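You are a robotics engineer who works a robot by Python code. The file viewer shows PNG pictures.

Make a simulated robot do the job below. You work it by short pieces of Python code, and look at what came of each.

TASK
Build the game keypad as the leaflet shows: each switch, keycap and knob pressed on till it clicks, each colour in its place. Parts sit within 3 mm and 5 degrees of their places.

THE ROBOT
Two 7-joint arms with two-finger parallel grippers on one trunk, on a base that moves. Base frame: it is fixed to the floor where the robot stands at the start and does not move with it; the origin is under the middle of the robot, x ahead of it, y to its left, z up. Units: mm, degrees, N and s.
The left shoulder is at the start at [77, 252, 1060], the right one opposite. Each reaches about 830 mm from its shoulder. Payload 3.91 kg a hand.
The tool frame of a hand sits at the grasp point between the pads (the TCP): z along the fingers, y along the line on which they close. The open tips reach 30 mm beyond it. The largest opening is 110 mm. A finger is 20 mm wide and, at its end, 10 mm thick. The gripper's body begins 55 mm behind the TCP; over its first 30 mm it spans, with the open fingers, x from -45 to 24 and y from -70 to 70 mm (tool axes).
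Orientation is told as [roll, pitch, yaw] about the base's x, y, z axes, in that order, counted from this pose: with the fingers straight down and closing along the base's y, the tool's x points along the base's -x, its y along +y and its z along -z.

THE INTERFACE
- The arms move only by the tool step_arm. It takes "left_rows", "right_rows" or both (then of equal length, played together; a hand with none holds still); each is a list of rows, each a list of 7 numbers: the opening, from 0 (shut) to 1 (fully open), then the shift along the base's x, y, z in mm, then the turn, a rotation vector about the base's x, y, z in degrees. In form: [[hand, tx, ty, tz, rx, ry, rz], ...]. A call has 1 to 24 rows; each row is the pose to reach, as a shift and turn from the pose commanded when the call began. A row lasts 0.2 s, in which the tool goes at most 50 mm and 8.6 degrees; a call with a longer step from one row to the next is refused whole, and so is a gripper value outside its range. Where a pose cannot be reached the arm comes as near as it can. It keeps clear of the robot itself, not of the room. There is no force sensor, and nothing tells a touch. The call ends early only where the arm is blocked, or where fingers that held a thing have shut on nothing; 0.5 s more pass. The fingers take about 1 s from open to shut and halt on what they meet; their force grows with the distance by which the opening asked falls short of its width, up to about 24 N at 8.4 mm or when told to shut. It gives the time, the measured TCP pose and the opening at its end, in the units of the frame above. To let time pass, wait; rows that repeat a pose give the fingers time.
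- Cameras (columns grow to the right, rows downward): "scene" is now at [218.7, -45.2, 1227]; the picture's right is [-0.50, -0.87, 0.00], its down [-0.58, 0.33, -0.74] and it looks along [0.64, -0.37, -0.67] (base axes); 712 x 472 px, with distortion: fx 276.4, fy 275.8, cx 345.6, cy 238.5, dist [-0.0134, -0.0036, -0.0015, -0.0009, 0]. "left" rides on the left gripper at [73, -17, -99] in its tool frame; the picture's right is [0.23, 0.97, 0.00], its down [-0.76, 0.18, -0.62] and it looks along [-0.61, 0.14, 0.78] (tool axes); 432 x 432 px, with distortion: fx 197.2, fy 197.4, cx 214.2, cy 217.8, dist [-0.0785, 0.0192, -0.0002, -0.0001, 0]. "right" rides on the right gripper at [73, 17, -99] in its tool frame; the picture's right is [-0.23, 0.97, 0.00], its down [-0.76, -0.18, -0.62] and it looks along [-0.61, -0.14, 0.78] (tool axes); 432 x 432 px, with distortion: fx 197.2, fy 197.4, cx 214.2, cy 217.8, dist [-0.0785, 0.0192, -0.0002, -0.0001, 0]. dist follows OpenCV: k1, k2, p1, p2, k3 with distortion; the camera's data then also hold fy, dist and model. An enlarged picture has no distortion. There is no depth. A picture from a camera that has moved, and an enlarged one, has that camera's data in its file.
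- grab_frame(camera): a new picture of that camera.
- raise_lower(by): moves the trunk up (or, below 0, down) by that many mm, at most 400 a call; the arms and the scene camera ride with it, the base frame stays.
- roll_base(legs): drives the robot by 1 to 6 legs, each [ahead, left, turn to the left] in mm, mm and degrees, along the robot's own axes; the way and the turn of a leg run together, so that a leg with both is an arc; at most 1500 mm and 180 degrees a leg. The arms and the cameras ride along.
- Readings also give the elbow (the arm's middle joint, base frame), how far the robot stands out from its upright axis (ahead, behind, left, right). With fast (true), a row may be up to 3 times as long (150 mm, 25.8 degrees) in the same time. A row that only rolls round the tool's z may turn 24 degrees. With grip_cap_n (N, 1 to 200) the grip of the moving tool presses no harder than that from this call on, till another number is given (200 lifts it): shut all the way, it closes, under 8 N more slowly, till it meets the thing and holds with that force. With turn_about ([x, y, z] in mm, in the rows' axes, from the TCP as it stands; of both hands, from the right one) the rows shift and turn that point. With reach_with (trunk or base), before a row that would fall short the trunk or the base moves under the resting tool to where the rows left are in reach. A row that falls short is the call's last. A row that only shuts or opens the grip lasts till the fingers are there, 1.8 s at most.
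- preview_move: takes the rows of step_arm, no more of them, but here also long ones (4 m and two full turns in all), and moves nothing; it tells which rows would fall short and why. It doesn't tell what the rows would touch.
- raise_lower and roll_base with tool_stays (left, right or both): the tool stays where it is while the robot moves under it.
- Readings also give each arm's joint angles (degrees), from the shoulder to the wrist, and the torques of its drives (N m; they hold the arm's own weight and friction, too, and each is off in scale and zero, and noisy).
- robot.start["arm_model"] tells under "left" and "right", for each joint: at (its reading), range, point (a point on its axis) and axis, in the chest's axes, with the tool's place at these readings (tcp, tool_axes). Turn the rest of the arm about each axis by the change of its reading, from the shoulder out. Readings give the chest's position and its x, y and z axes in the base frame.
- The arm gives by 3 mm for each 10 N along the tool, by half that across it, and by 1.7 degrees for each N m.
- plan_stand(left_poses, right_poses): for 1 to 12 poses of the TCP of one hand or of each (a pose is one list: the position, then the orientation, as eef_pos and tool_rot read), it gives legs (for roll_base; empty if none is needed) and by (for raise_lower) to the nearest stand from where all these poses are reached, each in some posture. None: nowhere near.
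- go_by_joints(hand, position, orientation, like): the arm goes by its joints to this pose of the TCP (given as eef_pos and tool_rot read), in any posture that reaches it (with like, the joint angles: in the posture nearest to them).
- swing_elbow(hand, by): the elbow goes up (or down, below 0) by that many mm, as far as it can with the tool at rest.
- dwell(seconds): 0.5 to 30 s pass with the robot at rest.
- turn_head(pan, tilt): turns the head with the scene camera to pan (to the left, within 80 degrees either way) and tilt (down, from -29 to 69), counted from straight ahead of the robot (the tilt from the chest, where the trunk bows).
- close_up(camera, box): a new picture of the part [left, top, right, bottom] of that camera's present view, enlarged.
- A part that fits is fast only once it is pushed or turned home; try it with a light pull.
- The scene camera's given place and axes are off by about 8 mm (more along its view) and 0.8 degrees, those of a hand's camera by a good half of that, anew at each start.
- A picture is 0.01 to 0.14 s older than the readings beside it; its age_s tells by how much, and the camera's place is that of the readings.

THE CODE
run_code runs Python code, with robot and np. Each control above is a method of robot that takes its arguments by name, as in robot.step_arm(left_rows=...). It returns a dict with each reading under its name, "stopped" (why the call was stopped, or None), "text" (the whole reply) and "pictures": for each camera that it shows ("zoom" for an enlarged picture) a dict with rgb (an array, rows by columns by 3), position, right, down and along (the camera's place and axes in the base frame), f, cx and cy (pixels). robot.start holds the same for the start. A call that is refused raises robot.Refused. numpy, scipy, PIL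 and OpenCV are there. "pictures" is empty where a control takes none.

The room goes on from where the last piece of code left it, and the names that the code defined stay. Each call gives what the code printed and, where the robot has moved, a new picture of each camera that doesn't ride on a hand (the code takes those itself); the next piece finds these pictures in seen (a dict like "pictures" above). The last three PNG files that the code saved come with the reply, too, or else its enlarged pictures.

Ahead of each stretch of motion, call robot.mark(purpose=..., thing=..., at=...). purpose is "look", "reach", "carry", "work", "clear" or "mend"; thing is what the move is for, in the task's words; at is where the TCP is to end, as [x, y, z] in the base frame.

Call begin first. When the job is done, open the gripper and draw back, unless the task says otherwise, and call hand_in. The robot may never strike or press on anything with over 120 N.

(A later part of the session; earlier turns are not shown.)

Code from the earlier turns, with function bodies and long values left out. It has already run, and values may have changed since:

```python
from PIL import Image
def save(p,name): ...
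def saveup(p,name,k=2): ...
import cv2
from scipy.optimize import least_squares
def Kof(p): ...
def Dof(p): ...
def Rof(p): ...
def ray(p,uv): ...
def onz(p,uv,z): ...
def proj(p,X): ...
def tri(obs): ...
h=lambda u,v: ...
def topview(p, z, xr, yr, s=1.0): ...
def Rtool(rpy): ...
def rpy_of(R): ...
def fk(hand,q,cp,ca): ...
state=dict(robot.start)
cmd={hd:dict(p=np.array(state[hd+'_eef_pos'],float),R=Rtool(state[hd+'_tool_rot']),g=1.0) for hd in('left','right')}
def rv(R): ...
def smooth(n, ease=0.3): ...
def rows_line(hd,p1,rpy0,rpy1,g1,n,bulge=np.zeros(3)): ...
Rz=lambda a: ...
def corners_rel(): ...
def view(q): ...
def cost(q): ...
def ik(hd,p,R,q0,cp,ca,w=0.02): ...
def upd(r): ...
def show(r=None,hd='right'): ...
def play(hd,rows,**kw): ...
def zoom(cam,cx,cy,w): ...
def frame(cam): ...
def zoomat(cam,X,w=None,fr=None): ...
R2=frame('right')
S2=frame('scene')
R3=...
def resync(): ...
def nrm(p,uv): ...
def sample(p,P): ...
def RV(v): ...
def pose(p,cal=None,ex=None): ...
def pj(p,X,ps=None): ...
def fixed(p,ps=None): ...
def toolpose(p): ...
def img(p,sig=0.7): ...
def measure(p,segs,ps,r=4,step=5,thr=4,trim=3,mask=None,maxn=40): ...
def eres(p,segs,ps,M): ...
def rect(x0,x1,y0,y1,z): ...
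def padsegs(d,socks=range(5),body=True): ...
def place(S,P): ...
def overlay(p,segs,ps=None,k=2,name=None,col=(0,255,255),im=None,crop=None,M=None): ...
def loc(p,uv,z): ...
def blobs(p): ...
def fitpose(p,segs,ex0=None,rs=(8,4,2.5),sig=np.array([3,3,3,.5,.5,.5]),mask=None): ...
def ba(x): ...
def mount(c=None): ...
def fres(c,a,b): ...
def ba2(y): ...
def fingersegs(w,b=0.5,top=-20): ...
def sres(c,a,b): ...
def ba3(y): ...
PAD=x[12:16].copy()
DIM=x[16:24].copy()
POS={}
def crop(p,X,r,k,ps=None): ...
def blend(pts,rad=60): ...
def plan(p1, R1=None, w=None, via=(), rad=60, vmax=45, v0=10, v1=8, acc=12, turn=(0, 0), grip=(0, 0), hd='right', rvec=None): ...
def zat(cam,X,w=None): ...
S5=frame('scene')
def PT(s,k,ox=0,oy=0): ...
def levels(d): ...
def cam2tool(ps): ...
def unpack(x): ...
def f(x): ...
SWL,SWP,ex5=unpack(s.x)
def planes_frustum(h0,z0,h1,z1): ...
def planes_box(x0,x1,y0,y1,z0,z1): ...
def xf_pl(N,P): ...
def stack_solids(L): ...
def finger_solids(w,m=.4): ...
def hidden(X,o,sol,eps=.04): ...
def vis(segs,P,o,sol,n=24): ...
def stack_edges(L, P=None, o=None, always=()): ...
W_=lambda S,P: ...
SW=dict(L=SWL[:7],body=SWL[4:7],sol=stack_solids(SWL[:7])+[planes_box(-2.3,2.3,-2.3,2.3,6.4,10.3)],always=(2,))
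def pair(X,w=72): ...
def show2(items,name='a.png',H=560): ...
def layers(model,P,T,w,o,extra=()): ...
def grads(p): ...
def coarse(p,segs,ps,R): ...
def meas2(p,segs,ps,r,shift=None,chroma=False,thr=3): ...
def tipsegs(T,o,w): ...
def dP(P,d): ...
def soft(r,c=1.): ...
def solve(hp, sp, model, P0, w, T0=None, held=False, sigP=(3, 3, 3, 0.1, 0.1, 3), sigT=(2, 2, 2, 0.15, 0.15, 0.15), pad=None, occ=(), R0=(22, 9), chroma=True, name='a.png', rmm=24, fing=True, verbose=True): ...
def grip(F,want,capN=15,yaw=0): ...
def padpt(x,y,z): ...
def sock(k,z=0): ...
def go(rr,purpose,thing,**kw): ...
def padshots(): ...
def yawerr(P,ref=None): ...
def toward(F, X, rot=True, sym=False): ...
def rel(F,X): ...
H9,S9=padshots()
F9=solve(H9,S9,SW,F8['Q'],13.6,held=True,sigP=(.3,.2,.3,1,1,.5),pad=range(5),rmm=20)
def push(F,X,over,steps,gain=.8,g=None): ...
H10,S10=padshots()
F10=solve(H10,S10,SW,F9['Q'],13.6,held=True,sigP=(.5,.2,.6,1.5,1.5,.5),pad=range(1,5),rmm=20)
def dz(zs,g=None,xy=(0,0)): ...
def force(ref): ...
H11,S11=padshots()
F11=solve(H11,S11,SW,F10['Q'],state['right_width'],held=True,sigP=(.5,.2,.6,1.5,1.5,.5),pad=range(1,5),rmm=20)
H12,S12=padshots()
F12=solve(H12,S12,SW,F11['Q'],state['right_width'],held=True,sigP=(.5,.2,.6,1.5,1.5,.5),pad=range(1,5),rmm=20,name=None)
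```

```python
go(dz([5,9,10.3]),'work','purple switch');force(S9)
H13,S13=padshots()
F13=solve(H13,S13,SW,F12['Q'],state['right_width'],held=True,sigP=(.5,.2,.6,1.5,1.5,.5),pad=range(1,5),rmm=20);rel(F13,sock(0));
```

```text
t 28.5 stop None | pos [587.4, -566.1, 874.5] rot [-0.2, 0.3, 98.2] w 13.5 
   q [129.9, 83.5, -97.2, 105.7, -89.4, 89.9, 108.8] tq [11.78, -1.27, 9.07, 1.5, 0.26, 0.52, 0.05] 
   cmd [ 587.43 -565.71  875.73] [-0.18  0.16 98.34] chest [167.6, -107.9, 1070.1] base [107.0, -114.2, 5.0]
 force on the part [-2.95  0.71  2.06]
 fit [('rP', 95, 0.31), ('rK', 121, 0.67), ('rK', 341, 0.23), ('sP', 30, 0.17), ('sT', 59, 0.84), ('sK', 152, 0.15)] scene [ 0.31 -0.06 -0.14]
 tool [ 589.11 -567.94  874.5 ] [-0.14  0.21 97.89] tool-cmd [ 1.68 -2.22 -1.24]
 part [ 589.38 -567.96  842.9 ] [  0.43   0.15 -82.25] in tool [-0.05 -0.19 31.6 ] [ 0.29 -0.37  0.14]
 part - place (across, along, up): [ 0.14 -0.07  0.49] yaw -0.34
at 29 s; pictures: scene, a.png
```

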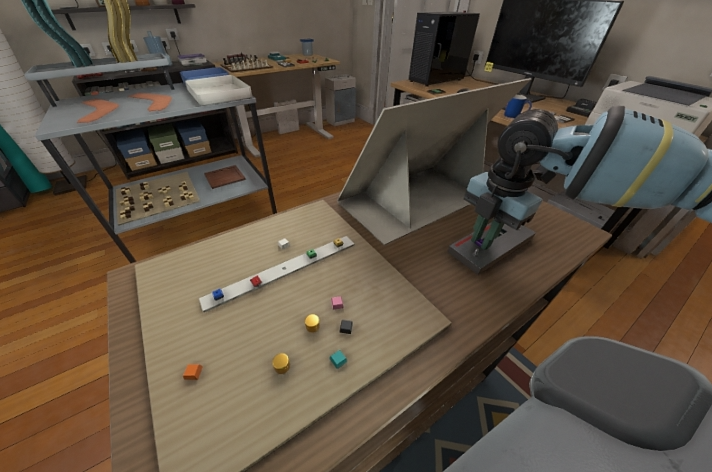

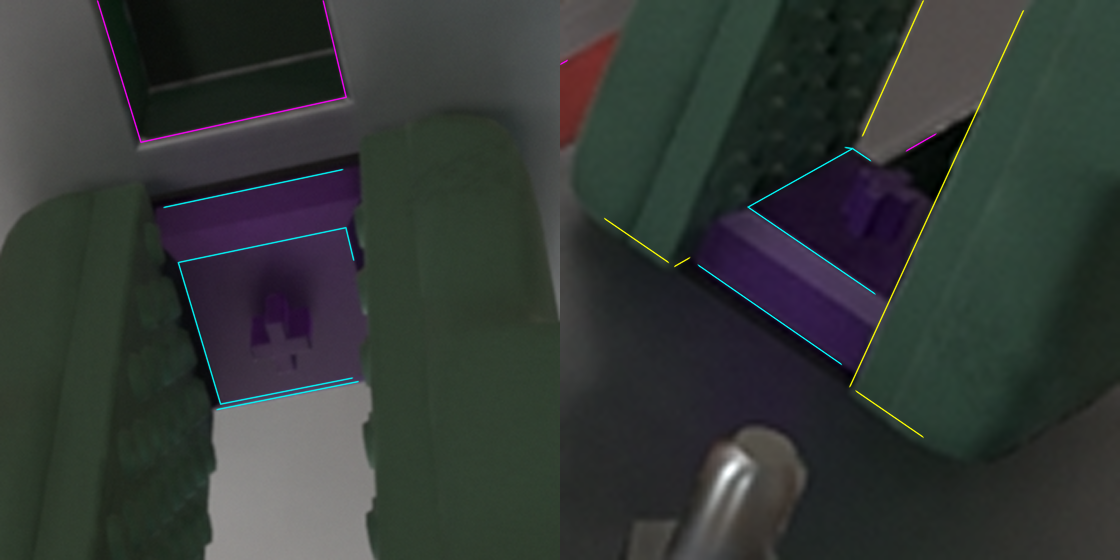

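```python
s5=S5['state'];p,R,pts,ax=fk('right',s5['right_joint angles'],np.array(s5['chest position']),s5['chest axes'])
el,wr=pts[3],pts[5];print(el,wr,np.linalg.norm(wr-el))
def spheres(q,s=None):
    s=s or state;p,R,pts,ax=fk('right',q,np.array(s['chest position']),s['chest axes']);el,wr=pts[3],pts[5];fa=ax[4]*np.sign(ax[4]@(el-wr))
    out=[(wr+ax[5]*k,45) for k in(-15,15)]+[(wr+fa*d,r) for d,r in((55,42),(100,56),(135,60),(170,54),(220,44))]+[(el,62)]+[(wr+R[:,2]*d,42) for d in(50,75)]
    out+=[(p+R@[x_,y_,z_],r) for x_,y_,z_,r in((0,-40,-75,27),(0,40,-75,27),(0,-40,-95,27),(0,40,-95,27),(-25,0,-75,25),(85,20,-115,32))]
    return out
im=overlay(S5,[],k=2);ps=pose(S5)
for c,r in spheres(s5['right_joint angles'],s5):
    dv=(c-ps[0]);dv/=np.linalg.norm(dv);e1=np.cross(dv,[0,0,1]);e1/=np.linalg.norm(e1);e2=np.cross(dv,e1);a=np.linspace(0,2*np.pi,25);X=c+r*(np.cos(a)[:,None]*e1+np.sin(a)[:,None]*e2)
    overlay(S5,np.stack([X[:-1],X[1:]],1),im=im)
Image.fromarray(im[120:620,380:1200]).save('a.png')
TC,e=tri([(fixed(R2),h(193,106)),(fixed(R3),h(185,436)),(fixed(S2),h(739,170))]);BC=onz(fixed(R3),h(238,147),824);print(TC,e,BC)
LE=np.array([TC+(BC-TC)*a+Rz(7.6)@[0,-b,0] for a in np.linspace(0,1,40) for b in np.linspace(0,420,43)])
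def clear(q): return min((np.linalg.norm(LE-c,axis=1).min()-r,i) for i,(c,r) in enumerate(spheres(q)))
cp=np.array(state['chest position']);ca=state['chest axes']
for n in('green','yellow','white'):
  for yw in(-172,-82):
    for q3 in(-96,-120,-135):
        q,e=ik('right',POS[n]+[0,0,30],Rtool([0,0,yw]),np.array([127-(q3+96)*.9,30,q3,80,-85-(q3+96)*.7,86+(q3+96)*.6,45-(yw+172)]),cp,ca)
        print(n,yw,q.round(),fk('right',q,cp,ca)[2][3].round(),np.round(clear(q)))
```

```text
[ 526.44 -442.25 1093.82] [ 698.64 -186.13 1087.37] 308.6927470740844
[ 727.91 -393.46 1088.24] [0.63 0.46 0.84] [ 876.87 -369.71  824.  ]
green -172 [127.  32. -97.  84. -86.  86.  49.] [ 514. -484. 1081.] [42.  4.]
green -172 [ 143.   27. -122.   84.  -68.   71.   45.] [ 509. -463. 1153.] [49.  4.]
green -172 [ 150.   22. -135.   84.  -57.   63.   41.] [ 503. -438. 1189.] [60.  3.]
green -82 [127.  32. -97.  84. -86.  86. -41.] [ 514. -484. 1081.] [42.  4.]
green -82 [ 143.   27. -122.   84.  -68.   71.  -45.] [ 509. -463. 1153.] [49.  4.]
green -82 [ 150.   22. -135.   84.  -57.   63.  -49.] [ 503. -438. 1189.] [60.  3.]
yellow -172 [127.  39. -97.  85. -86.  87.  42.] [ 496. -522. 1080.] [23.  3.]
yellow -172 [ 144.   34. -124.   85.  -70.   72.   39.] [ 494. -501. 1150.] [24.  3.]
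yellow -172 [ 152.   29. -137.   85.  -59.   64.   35.] [ 491. -478. 1186.] [29.  3.]
yellow -82 [127.  39. -97.  85. -86.  87. -48.] [ 496. -522. 1080.] [23.  3.]
yellow -82 [ 144.   34. -124.   85.  -70.   72.  -51.] [ 494. -501. 1150.] [24.  3.]
yellow -82 [ 152.   29. -137.   85.  -59.   64.  -55.] [ 491. -478. 1186.] [29.  3.]
white -172 [125.  19. -96.  62. -85.  87.  39.] [ 536. -409. 1073.] [48.  4.]
white -172 [ 136.   16. -119.   62.  -65.   75.   36.] [ 532. -394. 1124.] [53.  4.]
white -172 [ 142.   12. -131.   62.  -54.   69.   33.] [ 527. -377. 1149.] [63.  4.]
white -82 [125.  19. -96.  62. -85.  87. -51.] [ 536. -409. 1073.] [48.  4.]
white -82 [ 136.   16. -119.   62.  -65.   75.  -54.] [ 532. -394. 1124.] [53.  4.]
white -82 [ 142.   12. -131.   62.  -54.   69.  -57.] [ 527. -377. 1149.] [63.  4.]
at 29 s; pictures: a.png
```

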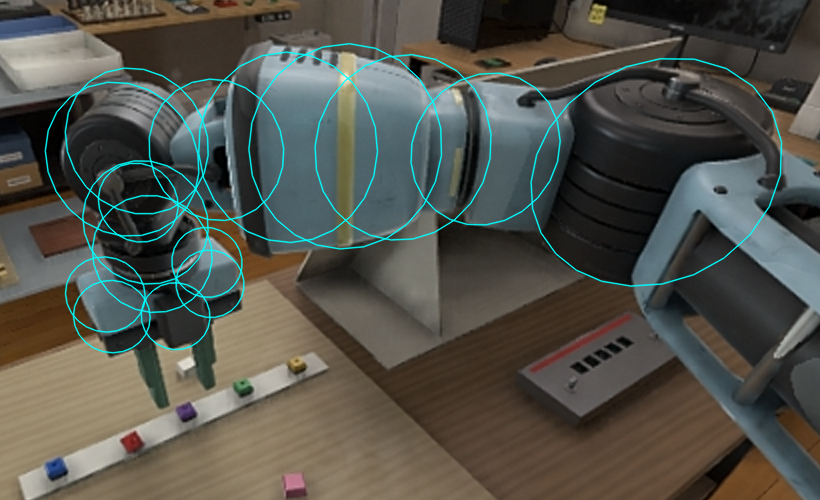

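```python
Sx=frame('scene');a=np.asarray(Sx['rgb']).astype(float);m=(a[...,0]-a[...,2]>25)&(abs(a[...,0]-a[...,1])<18);m[:,:595]=0;m[:,668:]=0;m[:100]=0;m[200:]=0
p,R,pts,ax=fk('right',state['right_joint angles'],cp,ca);fa=ax[4]*np.sign(ax[4]@(pts[3]-pts[5]))
p5,_,pts5,ax5=fk('right',s5['right_joint angles'],cp,ca);fa5=ax5[4]*np.sign(ax5[4]@(pts5[3]-pts5[5]))
o,d=ray(fixed(S5),(363,135));tt=((pts5[5]+fa5*135)-o)@d-55;db=(o+tt*d-pts5[5])@fa5;print('band at',db)
up=np.array([0,0,1.])-fa*fa[2];up/=np.linalg.norm(up);side=np.cross(up,fa);out=[]
for v_ in range(102,200,8):
    us=np.where(m[v_])[0]
    if len(us): o,d=ray(fixed(Sx),(np.median(us),v_));X=o+d*((pts[5]+fa*db-o)@fa)/(d@fa)-pts[5];out.append((round(X@side),round(X@up)))
print(out)
OFF={'strip':np.array([-0.6,-0.9,1.2])}
def release(w=30,up=0,thing=''):
    c=cmd['right']
    robot.mark(purpose='clear',thing=thing,at=[round(float(a),1) for a in c['p']+[0,0,up]])
    play('right',[[w/110,0,0,up,0,0,0]]);
def to_pick(X,Rn,w,thing,zt=930,mid=(600,-330),hover=14):
    c=cmd['right']['p'];tgt=X-Rn[:,2]*hover;top=X-Rn[:,2]*((zt-X[2])/-Rn[2,2])
    via=[np.r_[c[:2],zt]]+([np.r_[mid,zt+5]] if mid is not None else [])+[top]
    rr=plan(tgt,Rn,w,via=via,rad=60,turn=(20,10),grip=(30,10),v0=8);return go(rr,'reach',thing)
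robot.mark(purpose='clear',thing='purple switch',at=[587.4,-565.7,874.5])
play('right',[[0,0,0,-1.2,0,0,0],[30/110,0,0,-1.2,0,0,0]]);show()
H14,S14=padshots()
F14=solve(H14,S14,SW,F13['P'],state['right_width'],sigP=(.5,.5,.6,1.5,1.5,.5),pad=range(1,5),rmm=20);rel(F14,sock(0));
```

```text
band at 137.19744326039842
[(11, 47), (-13, 44), (-29, 40), (-41, 34), (-43, 25), (-44, 16), (-44, 5), (-45, -5), (-44, -17), (-43, -29)]
t 29.2 stop None | pos [586.4, -566.7, 874.3] rot [-0.2, 0.3, 98.2] w 29.7 
   q [129.9, 83.7, -97.2, 106.0, -89.4, 89.9, 109.0] tq [12.11, -1.21, 8.87, 0.54, -0.04, 0.08, 0.06] 
   cmd [ 587.43 -565.71  874.53] [-0.18  0.16 98.34] chest [167.2, -107.8, 1070.2] base [106.9, -114.1, 5.0]
 fit [('rP', 145, 0.24), ('rK', 96, 0.66), ('rK', 364, 0.22), ('sP', 62, 0.35), ('sT', 66, 0.6), ('sK', 205, 0.16)] scene [ 0.12 -0.59  0.13]
 tool [ 587.71 -567.14  874.65] [-0.23  0.15 97.86] tool-cmd [ 0.28 -1.42  0.11]
 part [ 589.26 -567.94  842.88] [ -0.12   0.92 -81.89] in tool [ 0.92 -1.3  31.78] [-0.35 -1.08 -0.25]
 part - place (across, along, up): [ 0.03 -0.03  0.47] yaw 0.01
at 29 s; pictures: scene, a.png
```

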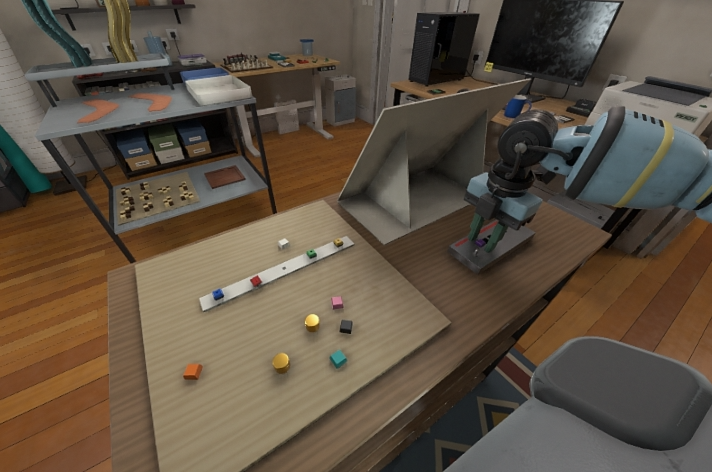

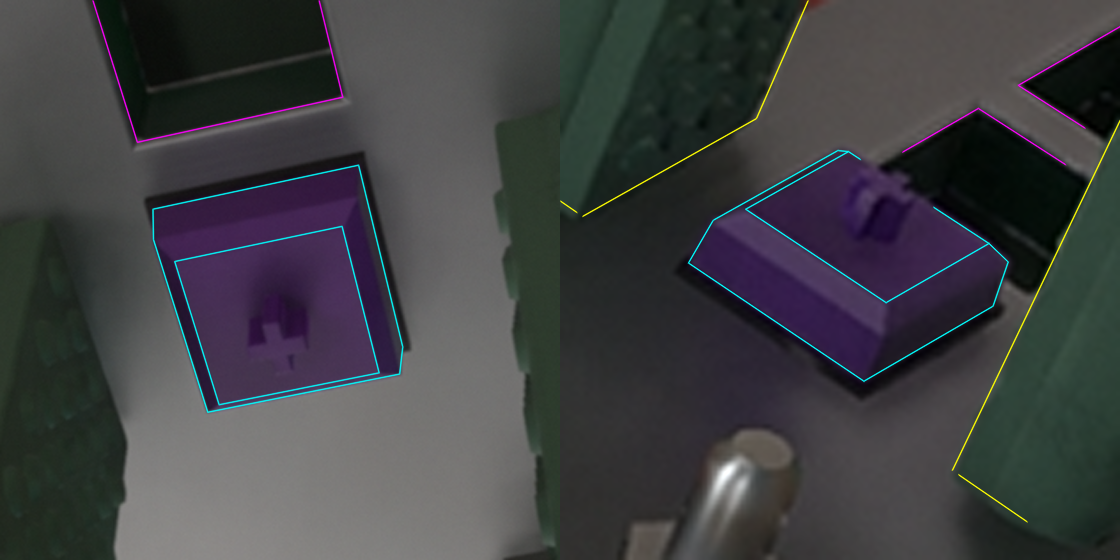

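```python
rb0=tri([(fixed(R2),h(417,161)),(fixed(S2),h(789,384))]);rb1=tri([(fixed(R2),h(683,88)),(fixed(S2),h(905,330))]);print(rb0,rb1)
RIB=np.array([b[0]+[x_,0,z_] for b in(rb0,rb1) for z_ in np.arange(0,230,10) for x_ in (0,20,40)]);LE=np.vstack([LE,RIB])
def pathclear(rr):
    q=np.array(state['right_joint angles']);c=cmd['right'];out=[]
    for r in rr:
        q0=q.copy();q0[2]=-97;q,e=ik('right',c['p']+r[1:4],RV(r[4:])@c['R'],q0,cp,ca);out.append(clear(q)[0])
    return min(out)
_go=go
def go(rr,purpose,thing,**kw):
    if len(rr)>7:
        m=pathclear(rr);print('rows',len(rr),'clearance',round(m));assert m>15
    return _go(rr,purpose,thing,**kw)
def look_pick(model,P,w=None,**kw):
    Hh,Ss=pair(P[0]+[0,0,3]);return solve(Hh,Ss,model,P,w or state['right_width'],**kw)
def sw_pose(n): return (SWP[n][0]+[-.7,.1,.65],SWP[n][1])
P=sw_pose('green')
to_pick(P[0]+[0,0,31.3]-OFF['strip'],Rtool([0,0,-172]),30,'green switch',mid=(590,-320),hover=1)
F=look_pick(SW,P)
```

```text
(array([ 710.63, -481.61,  824.07]), array([0.31, 0.31])) (array([ 742.72, -731.81,  827.37]), array([0.26, 0.26]))
rows 15 clearance 33
t 32.7 stop None | pos [706.9, -242.1, 872.8] rot [0.2, -0.1, -172.1] w 29.7 
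   q [127.7, 31.9, -97.2, 84.1, -85.2, 86.2, 48.8] tq [22.86, -0.28, 8.86, -0.05, -0.04, 0.11, -0.06] 
   cmd [ 706.49 -243.85  874.1 ] [   0.    0. -172.] chest [165.9, -108.5, 1069.3] base [107.0, -114.1, 5.0]
 fit [('rP', 197, 0.26), ('sP', 75, 0.19), ('sT', 75, 0.41)] scene [-0. -0.  0.]
 tool [ 707.59 -244.06  874.61] [   0.08   -0.15 -172.13] tool-cmd [ 1.1  -0.21  0.51]
 part [ 705.28 -244.39  843.71] [-0.03 -0.04  7.91] in tool [-2.25 -0.03 30.9 ] [ 0.05  0.19 -0.04]
at 33 s; pictures: scene, a.png
```

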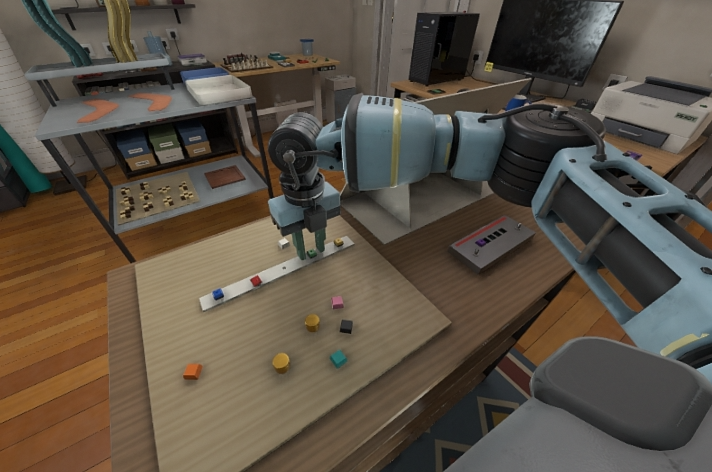

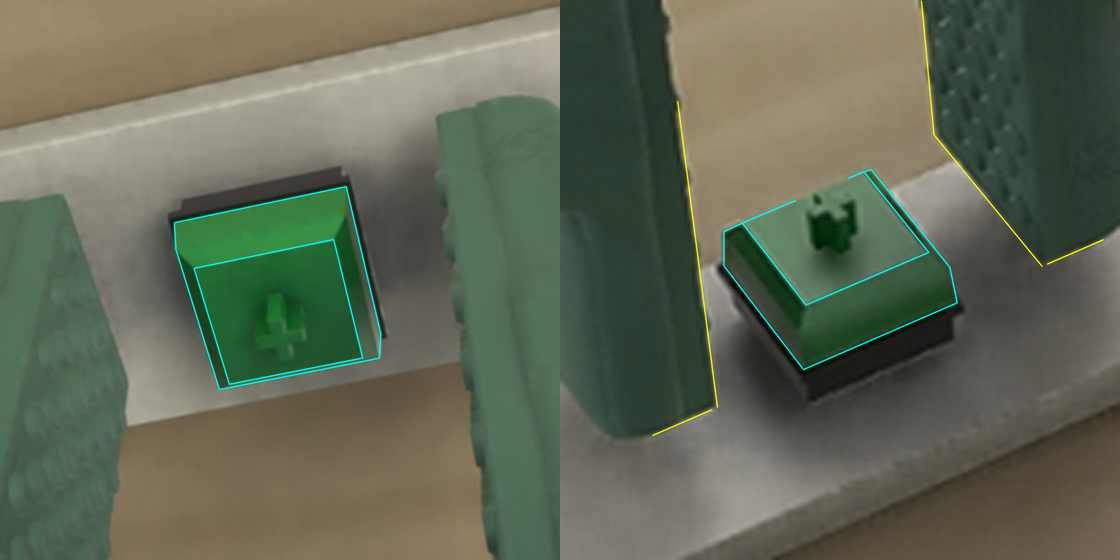

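```python
OFF['pad']=np.array([2.0,-2.3,0.7]);OFF['strip']=np.array([1.0,-0.4,0.3])
def carry(X,Q,thing,hover,zt=930,mid=(590,-320),yaw=98.3,lift=None):
    c=cmd['right']['p'];Rn=Rtool([-.15,.1,yaw]);tgt=X+[0,0,hover]-Rn@Q[0]-OFF['pad']
    via=[np.r_[c[:2],zt-10] if lift is None else c+lift]+([np.r_[mid,zt+5]] if mid is not None else [])+[np.r_[tgt[:2],zt+5]]
    return go(plan(tgt,Rn,via=via,rad=70,turn=(15,20),v0=6,v1=6),'carry',thing)
def look_pad(model,Q,free,X,**kw):
    Hh,Ss=padshots();k=dict(held=True,sigP=(.4,.2,.5,1,1,.5),pad=free,rmm=20,occ=OCC);k.update(kw)
    F=solve(Hh,Ss,model,Q,state['right_width'],**k);F['e']=rel(F,X);F['S']=Ss;F['H']=Hh;return F
PPk=lambda k,z=.45:(sock(k,z),Rz(PAD[3]))
OCC=[xf_pl(N,PPk(0)) for N in SW['sol']]
grip(F,[0,0,31.2])
G=look_pick(SW,F['P'],sigP=(2,2,2,3,3,3),name=None)
assert 12.5<state['right_width']<14.5 and abs(G['Q'][0][2]-31.3)<.8
carry(sock(1),G['Q'],'green switch',10.5)
F=look_pad(SW,G['Q'],range(1,5),sock(1))
```

```text
t 33.8 stop None | pos [703.1, -243.5, 874.1] rot [0.2, 0.0, -172.1] w 13.5 
   q [127.7, 32.4, -97.2, 85.0, -85.3, 86.2, 49.3] tq [21.8, -0.68, 8.89, -0.73, -0.06, 0.03, -0.02] 
   cmd [ 704.26 -244.13  874.4 ] [   0.    0. -172.] chest [165.8, -108.7, 1069.3] base [107.0, -114.1, 5.0]
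 fit [('rP', 128, 0.19), ('sP', 33, 0.32), ('sT', 58, 0.64)] scene [-0.  0.  0.]
 tool [ 705.17 -245.15  874.77] [   0.07   -0.03 -172.33] tool-cmd [ 0.91 -1.02  0.37]
 part [ 705.41 -245.1   843.41] [ 0.28 -1.4   7.42] in tool [ 0.26 -0.06 31.36] [0.35 1.43 0.25]
rows 15 clearance 34
t 37.1 stop None | pos [590.2, -584.0, 886.7] rot [-0.2, -0.2, 98.3] w 13.4 
   q [132.2, 84.0, -97.8, 102.4, -88.5, 91.4, 104.9] tq [11.75, -1.72, 9.19, 0.59, -0.1, -0.06, -0.06] 
   cmd [ 589.74 -584.27  883.57] [-0.15  0.1  98.3 ] chest [165.8, -107.2, 1070.2] base [107.0, -114.2, 5.0]
 fit [('rP', 98, 0.27), ('rK', 176, 0.32), ('rK', 261, 0.22), ('sP', 30, 0.19), ('sT', 59, 0.77), ('sK', 162, 0.13)] scene [-0.05 -0.45 -0.19]
 tool [ 592.4  -586.38  885.28] [-0.18 -0.16 98.06] tool-cmd [ 2.65 -2.12  1.71]
 part [ 592.57 -586.17  853.68] [  0.53   0.16 -82.12] in tool [-0.09 -0.1  31.6 ] [0.35 0.01 0.18]
 part - place (across, along, up): [ 0.73  0.59 11.27] yaw -0.22
at 37 s; pictures: scene, a.png
```

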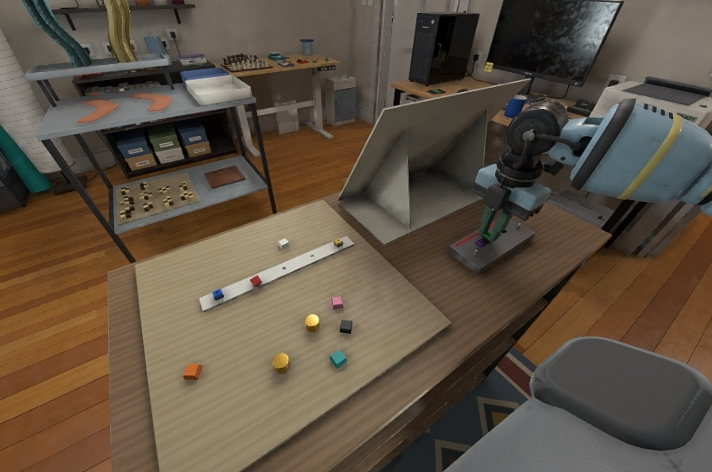

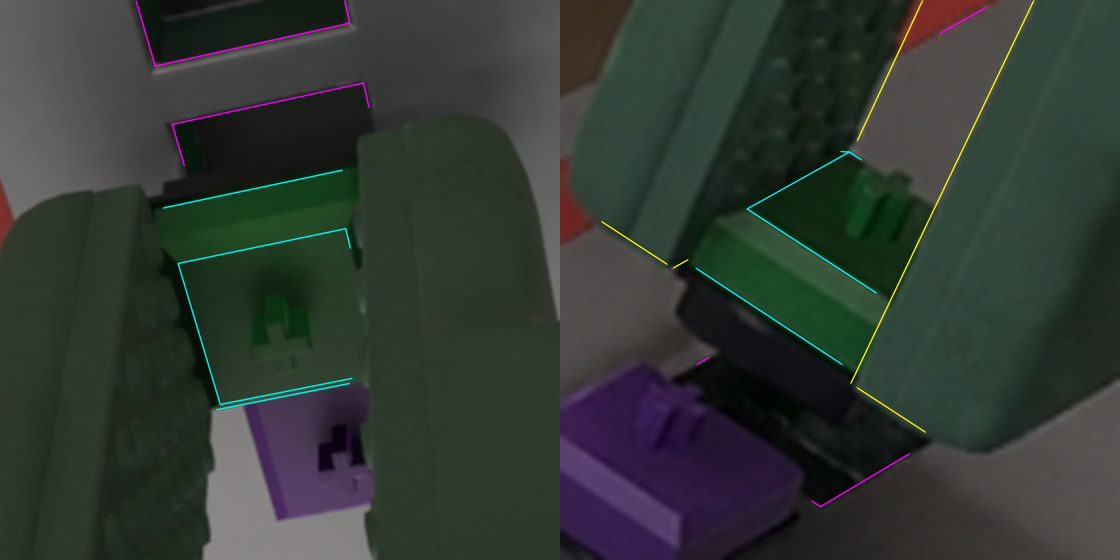

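```python
def seat_switch(F,k,free,thing,gain=(.5,.9)):
    X=sock(k);d=X-F['P'][0];ref=F['S'];z0=cmd['right']['p'][2]+d[2]+.45   # command height at which the seated switch is unloaded
    go(dz([-1.5,d[2]*.45,d[2]*.75,d[2]-.3],xy=(d[0]*gain[0],d[1]*gain[1])),'carry',thing,grip_cap_n=24)
    F=look_pad(SW,F['Q'],free,X,name=None,verbose=False);force(ref)
    if F['e'][2]>2.0 or np.abs(F['e'][:2]).max()>.6:
        print('NOT IN');return look_pad(SW,F['Q'],free,X),False
    c=z0-8.5-cmd['right']['p'][2];go(dz([c*.35,c*.7,c]),'work',thing)
    Fp=look_pad(SW,F['Q'],free,X,name=None,verbose=False);force(ref)
    c=z0+2.3-cmd['right']['p'][2];go(dz([c*.5,c*.85,c]),'work',thing)
    F=look_pad(SW,F['Q'],free,X);force(ref)
    return F,(Fp['e'][2]<.8 and F['e'][2]<.8)
def show(r=None,hd='right'):
    s=state;print('t',s['t'],'stop',s.get('stopped'),'pos',s[hd+'_eef_pos'],'rot',s[hd+'_tool_rot'],'w',s[hd+'_width'],'cmd',cmd[hd]['p'],'q3,7',s[hd+'_joint angles'][2],s[hd+'_joint angles'][6])
F,ok=seat_switch(F,1,range(2,5),'green switch');print(ok)
```

```text
t 38.2 stop None pos [590.6, -585.3, 875.8] rot [-0.3, 0.0, 98.4] w 13.5 cmd [ 589.42 -584.88  872.  ] q3,7 -98.2 104.9
 part - place (across, along, up): [0.02 0.36 1.4 ] yaw -0.12
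 force on the part [-0.73  2.3  -6.78]
t 39.1 stop None pos [591.1, -584.4, 875.5] rot [-0.7, 0.1, 98.4] w 13.5 cmd [ 589.42 -584.88  864.25] q3,7 -98.1 104.9
 part - place (across, along, up): [ 0.1  -0.05  0.5 ] yaw -0.2
 force on the part [  1.87   3.44 -24.85]
t 40.2 stop None pos [590.6, -584.7, 875.5] rot [-0.3, -0.1, 98.6] w 13.5 cmd [ 589.42 -584.88  875.05] q3,7 -97.7 104.7
 fit [('rP', 89, 0.5), ('rK', 136, 0.52), ('rK', 256, 0.25), ('sP', 17, 0.16), ('sT', 56, 0.47), ('sK', 145, 0.25)] scene [-1.18 -1.64 -0.61]
 tool [ 591.77 -587.17  874.41] [-0.35 -0.19 97.78] tool-cmd [ 2.34 -2.28 -0.65]
 part [ 592.03 -586.93  842.96] [  0.27   0.79 -82.25] in tool [-0.1  -0.1  31.45] [-0.08 -0.6   0.03]
 part - place (across, along, up): [ 0.1  -0.08  0.55] yaw -0.35
 force on the part [-2.08 -1.6   1.01]
True
at 40 s; pictures: scene, a.png
```

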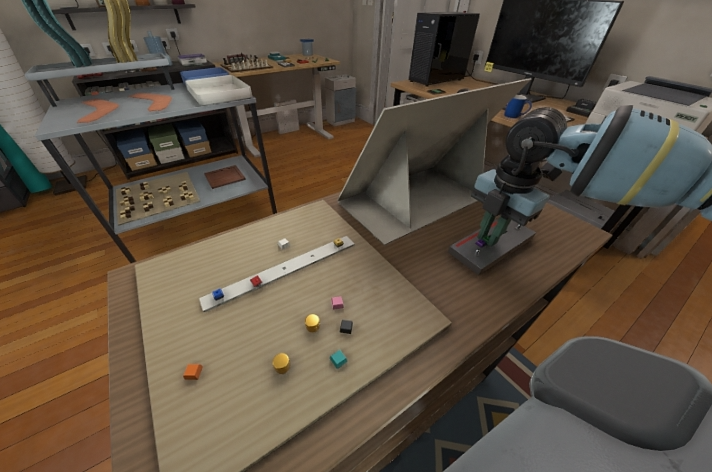

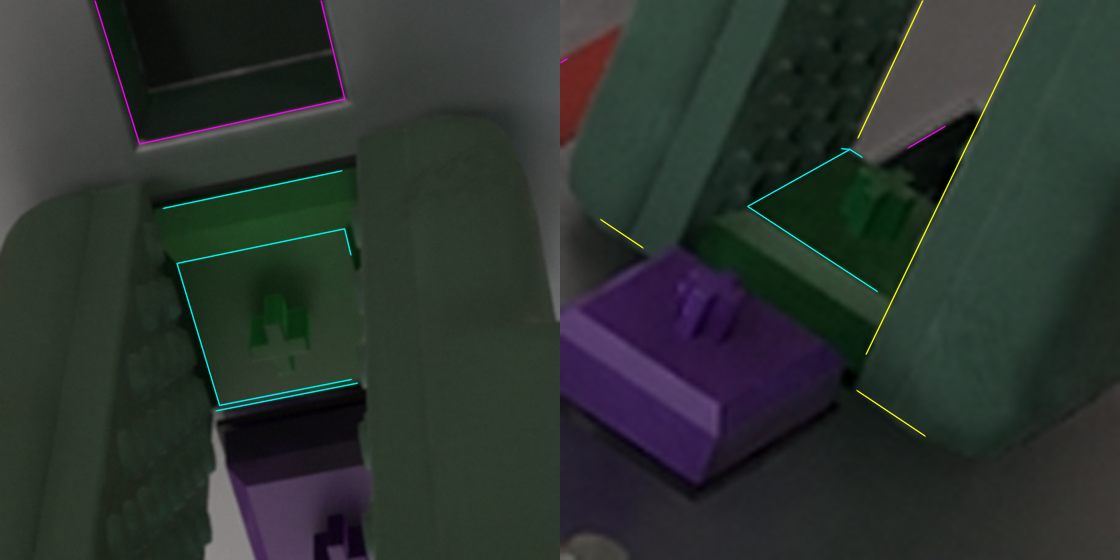

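```python
PAD0=PAD.copy()
def refit_pad(free,name=None):
    global PAD
    p=zat('scene',sock(2));ps=pose(p);s=state
    arm=spheres(s['right_joint angles']);_,_,pts,_=fk('right',s['right_joint angles'],np.array(s['chest position']),s['chest axes'])
    arm+=[(pts[1]+(pts[3]-pts[1])*a,55) for a in np.linspace(.2,1,8)]
    sol=[planes_box(c[0]-r*.9,c[0]+r*.9,c[1]-r*.9,c[1]+r*.9,c[2]-r*.9,c[2]+r*.9) for c,r in arm]
    P=PAD.copy()
    for it,r in enumerate((3,2.5,2)):
        S=vis(padsegs(DIM,free),(P[:3],Rz(P[3])),ps[0],[N+[0,0,0,1] for N in OCC],n=60)
        a=img(p);mask=cv2.dilate(((a[...,2]-a[...,0])>22).astype('uint8'),np.ones((15,15)))
        M=meas2(p,place(S,P),ps,r,coarse(p,place(S,P),ps,10) if it==0 else None);M=M[mask[M[:,2].astype(int),M[:,1].astype(int)]==0]
        o=least_squares(lambda x:np.r_[soft(eres(p,place(S,PAD+[x[0],x[1],0,x[2]]),ps,M),.6),x/[2,2,1]],(P-PAD)[[0,1,3]]);P=PAD+[o.x[0],o.x[1],0,o.x[2]]
    med=np.median(np.abs(o.fun));print(' keypad',P,'since start',P-PAD0,len(M),round(med,2))
    if med<.35 and len(M)>80: PAD=P
    if name: overlay(p,place(S,P),k=1,name=name)
def release(thing,w=30,dzz=-1.0):
    c=cmd['right'];robot.mark(purpose='clear',thing=thing,at=[round(float(a),1) for a in c['p']+[0,0,dzz]])
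    play('right',[[0,0,0,dzz,0,0,0],[w/110,0,0,dzz,0,0,0]]);assert state['right_width']>w-3,state['right_width']
release('green switch')
OCC=[xf_pl(N,PPk(k)) for k in(0,1) for N in SW['sol']]
P=sw_pose('blue')
to_pick(P[0]+[0,0,31.3]-OFF['strip'],Rtool([0,0,-171.8]),30,'blue switch',mid=(595,-320),hover=1)
refit_pad(range(2,5))
F=look_pick(SW,P)
Zr=zat('right',SWP['red'][0]+[0,0,2]);Zrs=zat('scene',SWP['red'][0]);Fblue=F
```

```text
rows 17 clearance 48
t 44.7 stop None pos [679.2, -67.3, 877.7] rot [-0.3, 0.1, -171.7] w 30.5 cmd [678.95 -67.92 875.  ] q3,7 -95.5 60.0
 keypad [ 594.25 -605.59  842.41    8.35] since start [-0.37  0.22  0.    0.25] 11 0.19
 fit [('rP', 177, 0.28), ('sP', 87, 0.21), ('sT', 60, 0.6)] scene [-0.  0. -0.]
 tool [681.19 -70.08 876.31] [  -0.35   -0.08 -171.9 ] tool-cmd [ 2.25 -2.16  1.31]
 part [680.77 -68.23 842.18] [-0.04 -0.04  7.98] in tool [-0.11 -1.68 34.14] [-0.39  0.12  0.12]
at 45 s; pictures: scene, a.png
```

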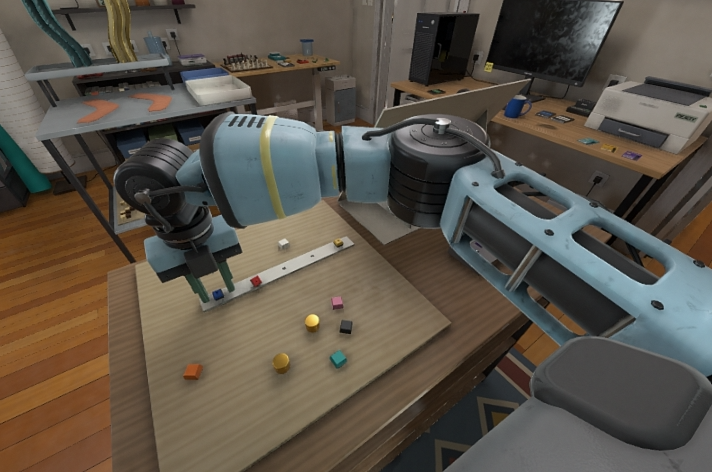

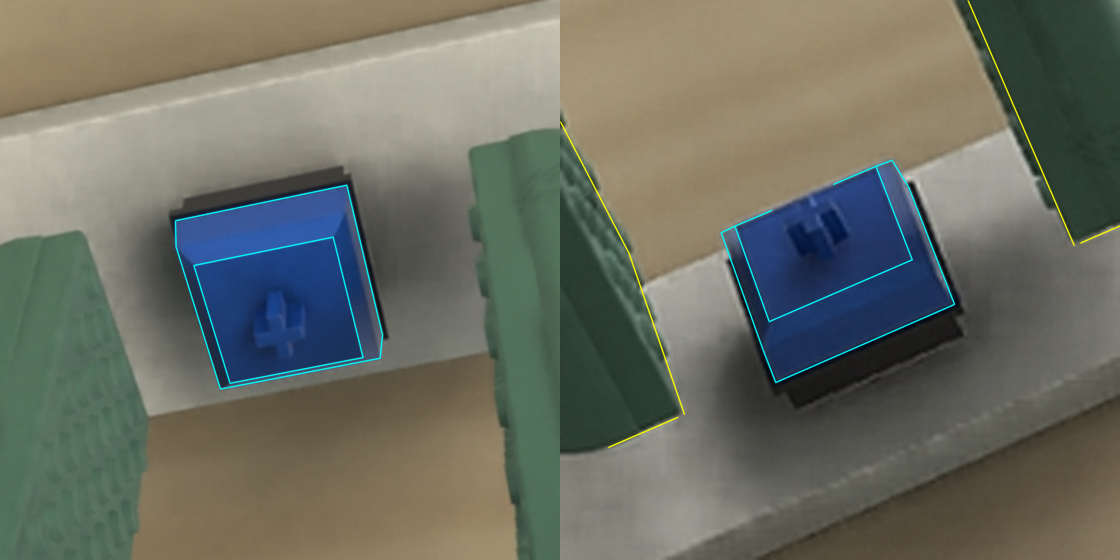

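```python
def grip(F,want,capN=15,dr=(0,0,0),thing=None):
    T=F['T'];D=RV(dr);d=F['P'][0]-D@T[1]@np.array(want)-T[0];d=[float(a) for a in d];dr=[float(a) for a in dr];g=cmd['right']['g']
    if thing: robot.mark(purpose='reach',thing=thing,at=[round(float(a),1) for a in cmd['right']['p']+d])
    r=play('right',[[g-.02,*d,*dr],[g-.05,*d,*dr],[0,*d,*dr]],grip_cap_n=capN);show();return r
grip(F,[0,0,31.3],thing='blue switch')
G=look_pick(SW,F['P'],sigP=(2,2,2,3,3,3),name=None)
assert 12.5<state['right_width']<14.5 and abs(G['Q'][0][2]-31.3)<.8
carry(sock(2),G['Q'],'blue switch',10.)
F=look_pad(SW,G['Q'],range(2,5),sock(2),sigT=(2,2,2,.15,.15,.4))
```

```text
t 46.1 stop None pos [679.1, -66.1, 874.0] rot [0.1, -0.1, -171.8] w 13.8 cmd [678.59 -66.26 872.17] q3,7 -95.7 60.0
 fit [('rP', 122, 0.28), ('sP', 62, 0.29), ('sT', 46, 0.58)] scene [-0.  0. -0.]
 tool [681.16 -68.04 873.33] [  -0.02   -0.14 -171.94] tool-cmd [ 2.56 -1.78  1.16]
 part [680.75 -68.13 842.1 ] [-0.34 -0.12  8.34] in tool [-0.34  0.05 31.24] [-0.36  0.27 -0.28]
rows 17 clearance 48
t 49.9 stop None pos [596.0, -604.4, 881.5] rot [-0.2, 0.3, 98.2] w 13.8 cmd [ 592.63 -603.79  882.95] q3,7 -96.3 101.4
 fit [('rP', 103, 0.37), ('rK', 163, 0.5), ('rK', 212, 0.3), ('sP', 30, 0.21), ('sT', 59, 0.45), ('sK', 169, 0.23)] scene [-1.34 -1.6  -0.49]
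 tool [ 596.57 -606.38  881.76] [-0.2   0.27 97.54] tool-cmd [ 3.94 -2.59 -1.18]
 part [ 596.67 -606.07  850.42] [  0.31  -0.1  -82.23] in tool [-0.45 -0.03 31.34] [ 0.12 -0.17 -0.24]
 part - place (across, along, up): [ 1.99 -0.55  8.01] yaw -0.33
at 50 s; pictures: scene, a.png
```

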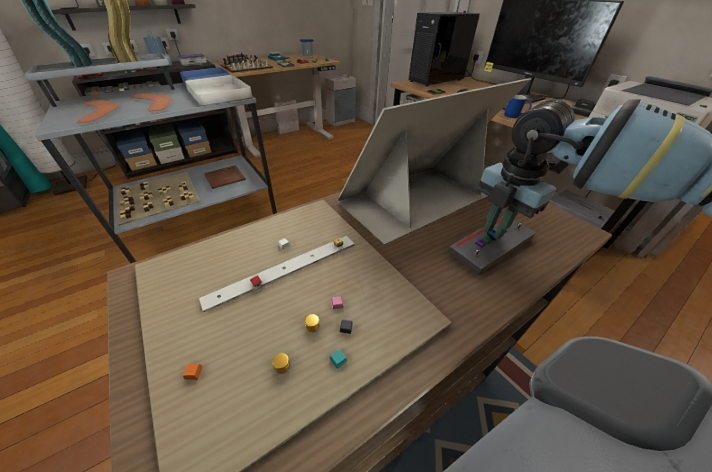

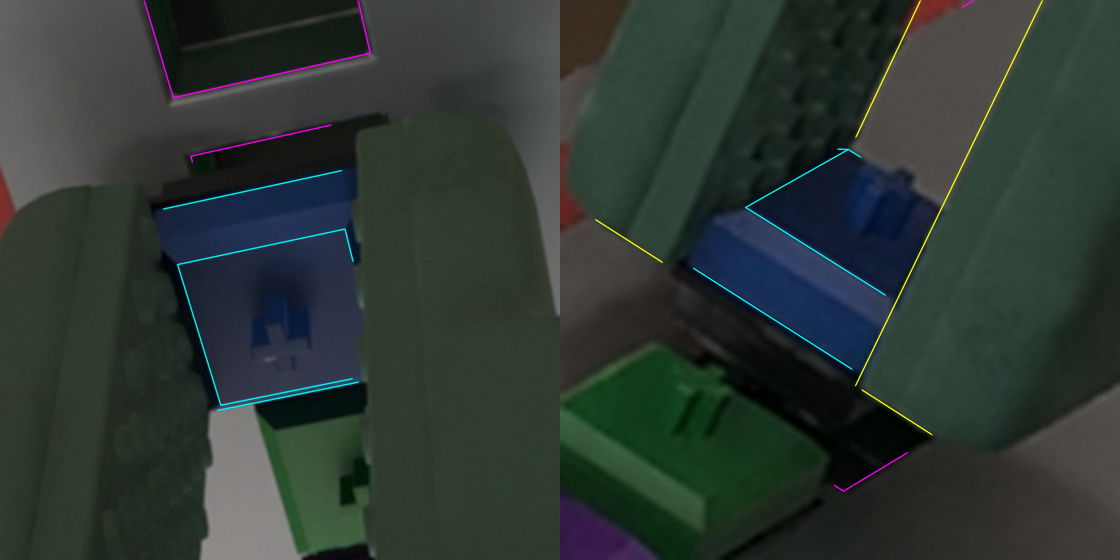

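```python
SEATED={0:'sw',1:'sw'}
def occl():
    out=[]
    for k,v in SEATED.items():
        out+=[xf_pl(N,PPk(k)) for N in SW['sol']]
        if v=='cap': out+=[xf_pl(N,PPk(k,CAPZ)) for N in CAP['sol']]
    return out
def refit_pad(F,free):
    global PAD,OCC
    p=F['S'];PP=(PAD[:3],Rz(PAD[3]));T=F['T']
    sol=OCC+[xf_pl(N,T) for N in finger_solids(state['right_width'])+[planes_box(-45,24,-72,72,-120,-54),planes_box(-12,12,-12,12,15,40)]]
    S=vis(padsegs(DIM,free),PP,F['ps'][0],[N+[0,0,0,1] for N in sol],n=60);M=meas2(p,W_(S,PP),F['ps'],2.5);ps=pose(p)
    o=least_squares(lambda x:np.r_[soft(eres(p,place(S,PAD+[x[0],x[1],0,x[2]]),ps,M),1.),x/[3,3,2]],np.zeros(3))
    if np.abs(o.x/[.8,.8,.12]).max()>1 and np.median(np.abs(o.fun))<.4:
        PAD=PAD+[o.x[0],o.x[1],0,o.x[2]];OCC=occl();print(' keypad since start',PAD-PAD0);return True
def look_pad(model,Q,free,X,**kw):
    # X: function of nothing, or a point
    Hh,Ss=padshots();k=dict(held=True,sigP=(.4,.2,.5,1,1,.5),pad=free,rmm=20,sigT=(2,2,2,.15,.15,.4));k.update(kw)
    Xl=(X-PAD[:3])@Rz(PAD[3])
    for i in range(2):
        F=solve(Hh,Ss,model,Q,state['right_width'],occ=OCC,**k);F['S']=Ss;F['H']=Hh
        if i or not refit_pad(F,free): break
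    F['X']=padpt(*Xl);F['e']=rel(F,F['X']);return F
def seat_switch(F,k,free,thing,gain=(.7,.9)):
    d=sock(k)-F['P'][0];ref=F['S'];z0=cmd['right']['p'][2]+d[2]+.45
    zs=[-1.5,d[2]*.45,d[2]*.75,d[2]-.3] if d[2]<-8 else [-.5,d[2]*.5,d[2]-.3]
    go(dz(zs,xy=(d[0]*gain[0],d[1]*gain[1])),'carry',thing,grip_cap_n=24)
    F=look_pad(SW,F['Q'],free,sock(k),name=None,verbose=False);force(ref)
    if F['e'][2]>2.0 or np.abs(F['e'][:2]).max()>.7:
        print('NOT IN');return look_pad(SW,F['Q'],free,sock(k)),False
    c=z0-8.5-cmd['right']['p'][2];go(dz([c*.35,c*.7,c]),'work',thing)
    Fp=look_pad(SW,F['Q'],free,sock(k),name=None,verbose=False);force(ref)
    c=Fp['T'][0][2]+1.0-cmd['right']['p'][2];go(dz([c*.5,c*.85,c]),'work',thing)
    F=look_pad(SW,F['Q'],free,sock(k));force(ref)
    return F,(Fp['e'][2]<.8 and F['e'][2]<.8)
def to_mouth(F,model,k,free,z,thing,X=None,gain=.85,sym=False):
    X=sock(k) if X is None else X
    tgt,R1_=toward(F,X+[0,0,z],sym=sym);c=cmd['right']['p'];tgt[:2]=c[:2]+gain*(tgt[:2]-c[:2]);d=tgt-c;dr=rv(R1_@cmd['right']['R'].T);g=cmd['right']['g']
    go([[float(a) for a in (g,*(d*[.8,.8,.4]),*dr)],[float(a) for a in (g,*d,*dr)]],'carry',thing)
    return look_pad(model,F['Q'],free,X,name=None,verbose=False)
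F=look_pad(SW,F['Q'],range(2,5),sock(2),name=None,verbose=False)
F=to_mouth(F,SW,2,range(2,5),6.2,'blue switch')
assert np.abs(F['e'][:2]).max()<1.2
F,ok=seat_switch(F,2,range(3,5),'blue switch');print(ok)
```

```text
keypad since start [-0.04 -0.01  0.    0.55]
 part - place (across, along, up): [ 2.   -0.49  7.96] yaw -0.43
t 50.4 stop None pos [592.6, -605.0, 881.4] rot [0.4, -0.1, 98.8] w 13.8 cmd [ 591.01 -603.69  881.19] q3,7 -96.3 100.8
 part - place (across, along, up): [-0.25 -0.15  7.08] yaw 0.11
t 51.5 stop None pos [591.8, -603.7, 876.4] rot [0.1, 0.1, 98.8] w 13.5 cmd [ 591.16 -603.53  873.81] q3,7 -96.5 101.1
 part - place (across, along, up): [-0.21  0.45  1.72] yaw 0.2
 force on the part [-2.38  1.4  -3.03]
t 52.2 stop None pos [593.2, -604.7, 874.9] rot [-0.1, 0.1, 98.8] w 13.5 cmd [ 591.16 -603.53  866.06] q3,7 -96.4 100.9
 part - place (across, along, up): [0.18 0.16 0.2 ] yaw 0.16
 force on the part [  0.55   2.64 -15.89]
t 53.1 stop None pos [592.4, -604.7, 874.5] rot [0.2, 0.0, 98.8] w 13.5 cmd [ 591.16 -603.53  875.19] q3,7 -96.2 101.0
 fit [('rP', 92, 0.21), ('rK', 130, 0.46), ('rK', 202, 0.25), ('sP', 18, 0.12), ('sT', 58, 0.32), ('sK', 147, 0.16)] scene [-0.09 -1.22  1.4 ]
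 tool [ 594.8  -606.22  874.23] [ 0.21  0.16 98.53] tool-cmd [ 3.64 -2.69 -0.96]
 part [ 594.73 -605.7   842.72] [  0.18   2.06 -81.26] in tool [-0.61 -0.12 31.51] [ 0.38 -2.21 -0.21]
 keypad since start [-1.36  0.58  0.    0.62]
 fit [('rP', 90, 0.2), ('rK', 130, 0.42), ('rK', 202, 0.25), ('sP', 18, 0.13), ('sT', 58, 0.29), ('sK', 148, 0.15)] scene [ 0.13 -0.04  0.54]
 tool [ 593.5  -605.62  874.23] [ 0.21  0.16 98.6 ] tool-cmd [ 2.33 -2.1  -0.96]
 part [ 593.42 -605.11  842.72] [  0.16   2.03 -81.2 ] in tool [-0.61 -0.12 31.51] [ 0.36 -2.19 -0.2 ]
 part - place (across, along, up): [0.17 0.09 0.31] yaw 0.08
 force on the part [-3.61  1.01  2.16]
True
at 53 s; pictures: scene, a.png
```

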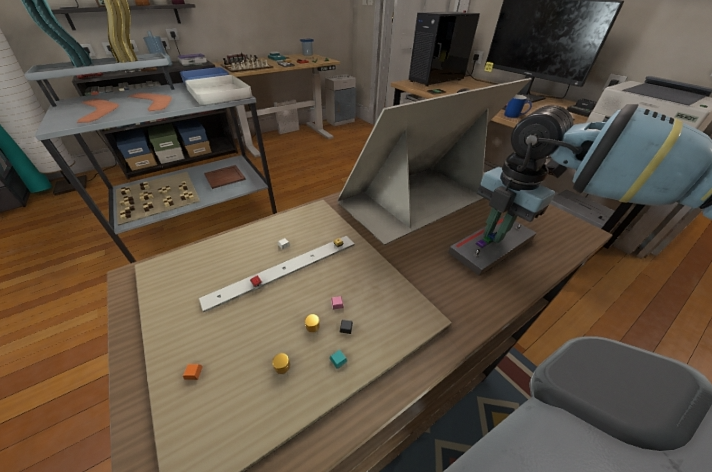

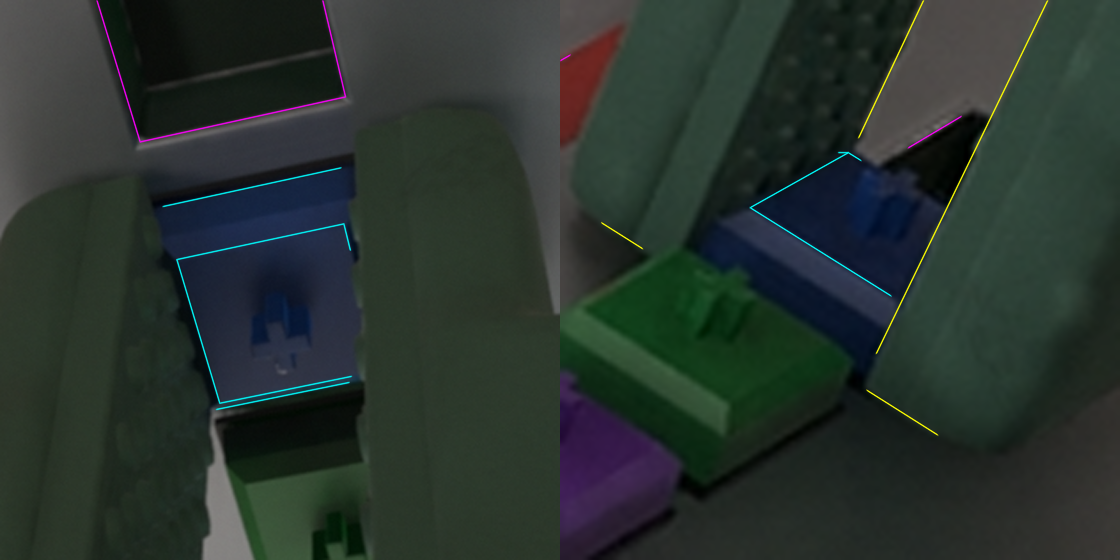

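```python
release('blue switch');SEATED[2]='sw';OCC=occl()
Fc=look_pad(SW,PPk(2),range(3,5),sock(2),held=False,sigP=(.5,.5,.6,1.5,1.5,.5),name=None)
P=sw_pose('yellow')
to_pick(P[0]+[-1,0,31.8]-OFF['strip'],Rtool([0,0,-171.8]),30,'yellow switch',mid=(590,-290),hover=.5)
F=look_pick(SW,P)
```

```text
fit [('rP', 125, 0.21), ('rK', 96, 0.48), ('rK', 220, 0.24), ('sP', 41, 0.22), ('sT', 64, 0.4), ('sK', 221, 0.14)] scene [ 0.18 -0.12  0.67]
 tool [ 592.23 -605.11  874.14] [ 0.24  0.19 98.68] tool-cmd [ 1.06 -1.58 -0.05]
 part [ 593.31 -605.12  843.13] [-1.36 -0.16  8.67] in tool [ 0.07 -1.2  31.  ] [ -0.6    1.24 -89.99]
 part - place (across, along, up): [0.06 0.1  0.72] yaw -0.05
rows 15 clearance 26
t 57.2 stop None pos [712.5, -303.5, 875.5] rot [0.2, 0.1, -171.5] w 30.4 cmd [ 711.57 -305.07  875.  ] q3,7 -97.6 42.4
 fit [('rP', 181, 0.22), ('sP', 66, 0.11), ('sT', 73, 0.48)] scene [0. 0. 0.]
 tool [ 712.12 -303.95  876.86] [   0.22   -0.01 -171.7 ] tool-cmd [0.55 1.12 1.86]
 part [ 712.47 -304.62  844.24] [-0.03 -0.02  8.07] in tool [ 0.25  0.59 32.62] [0.19 0.03 0.24]
at 57 s; pictures: scene, a.png
```

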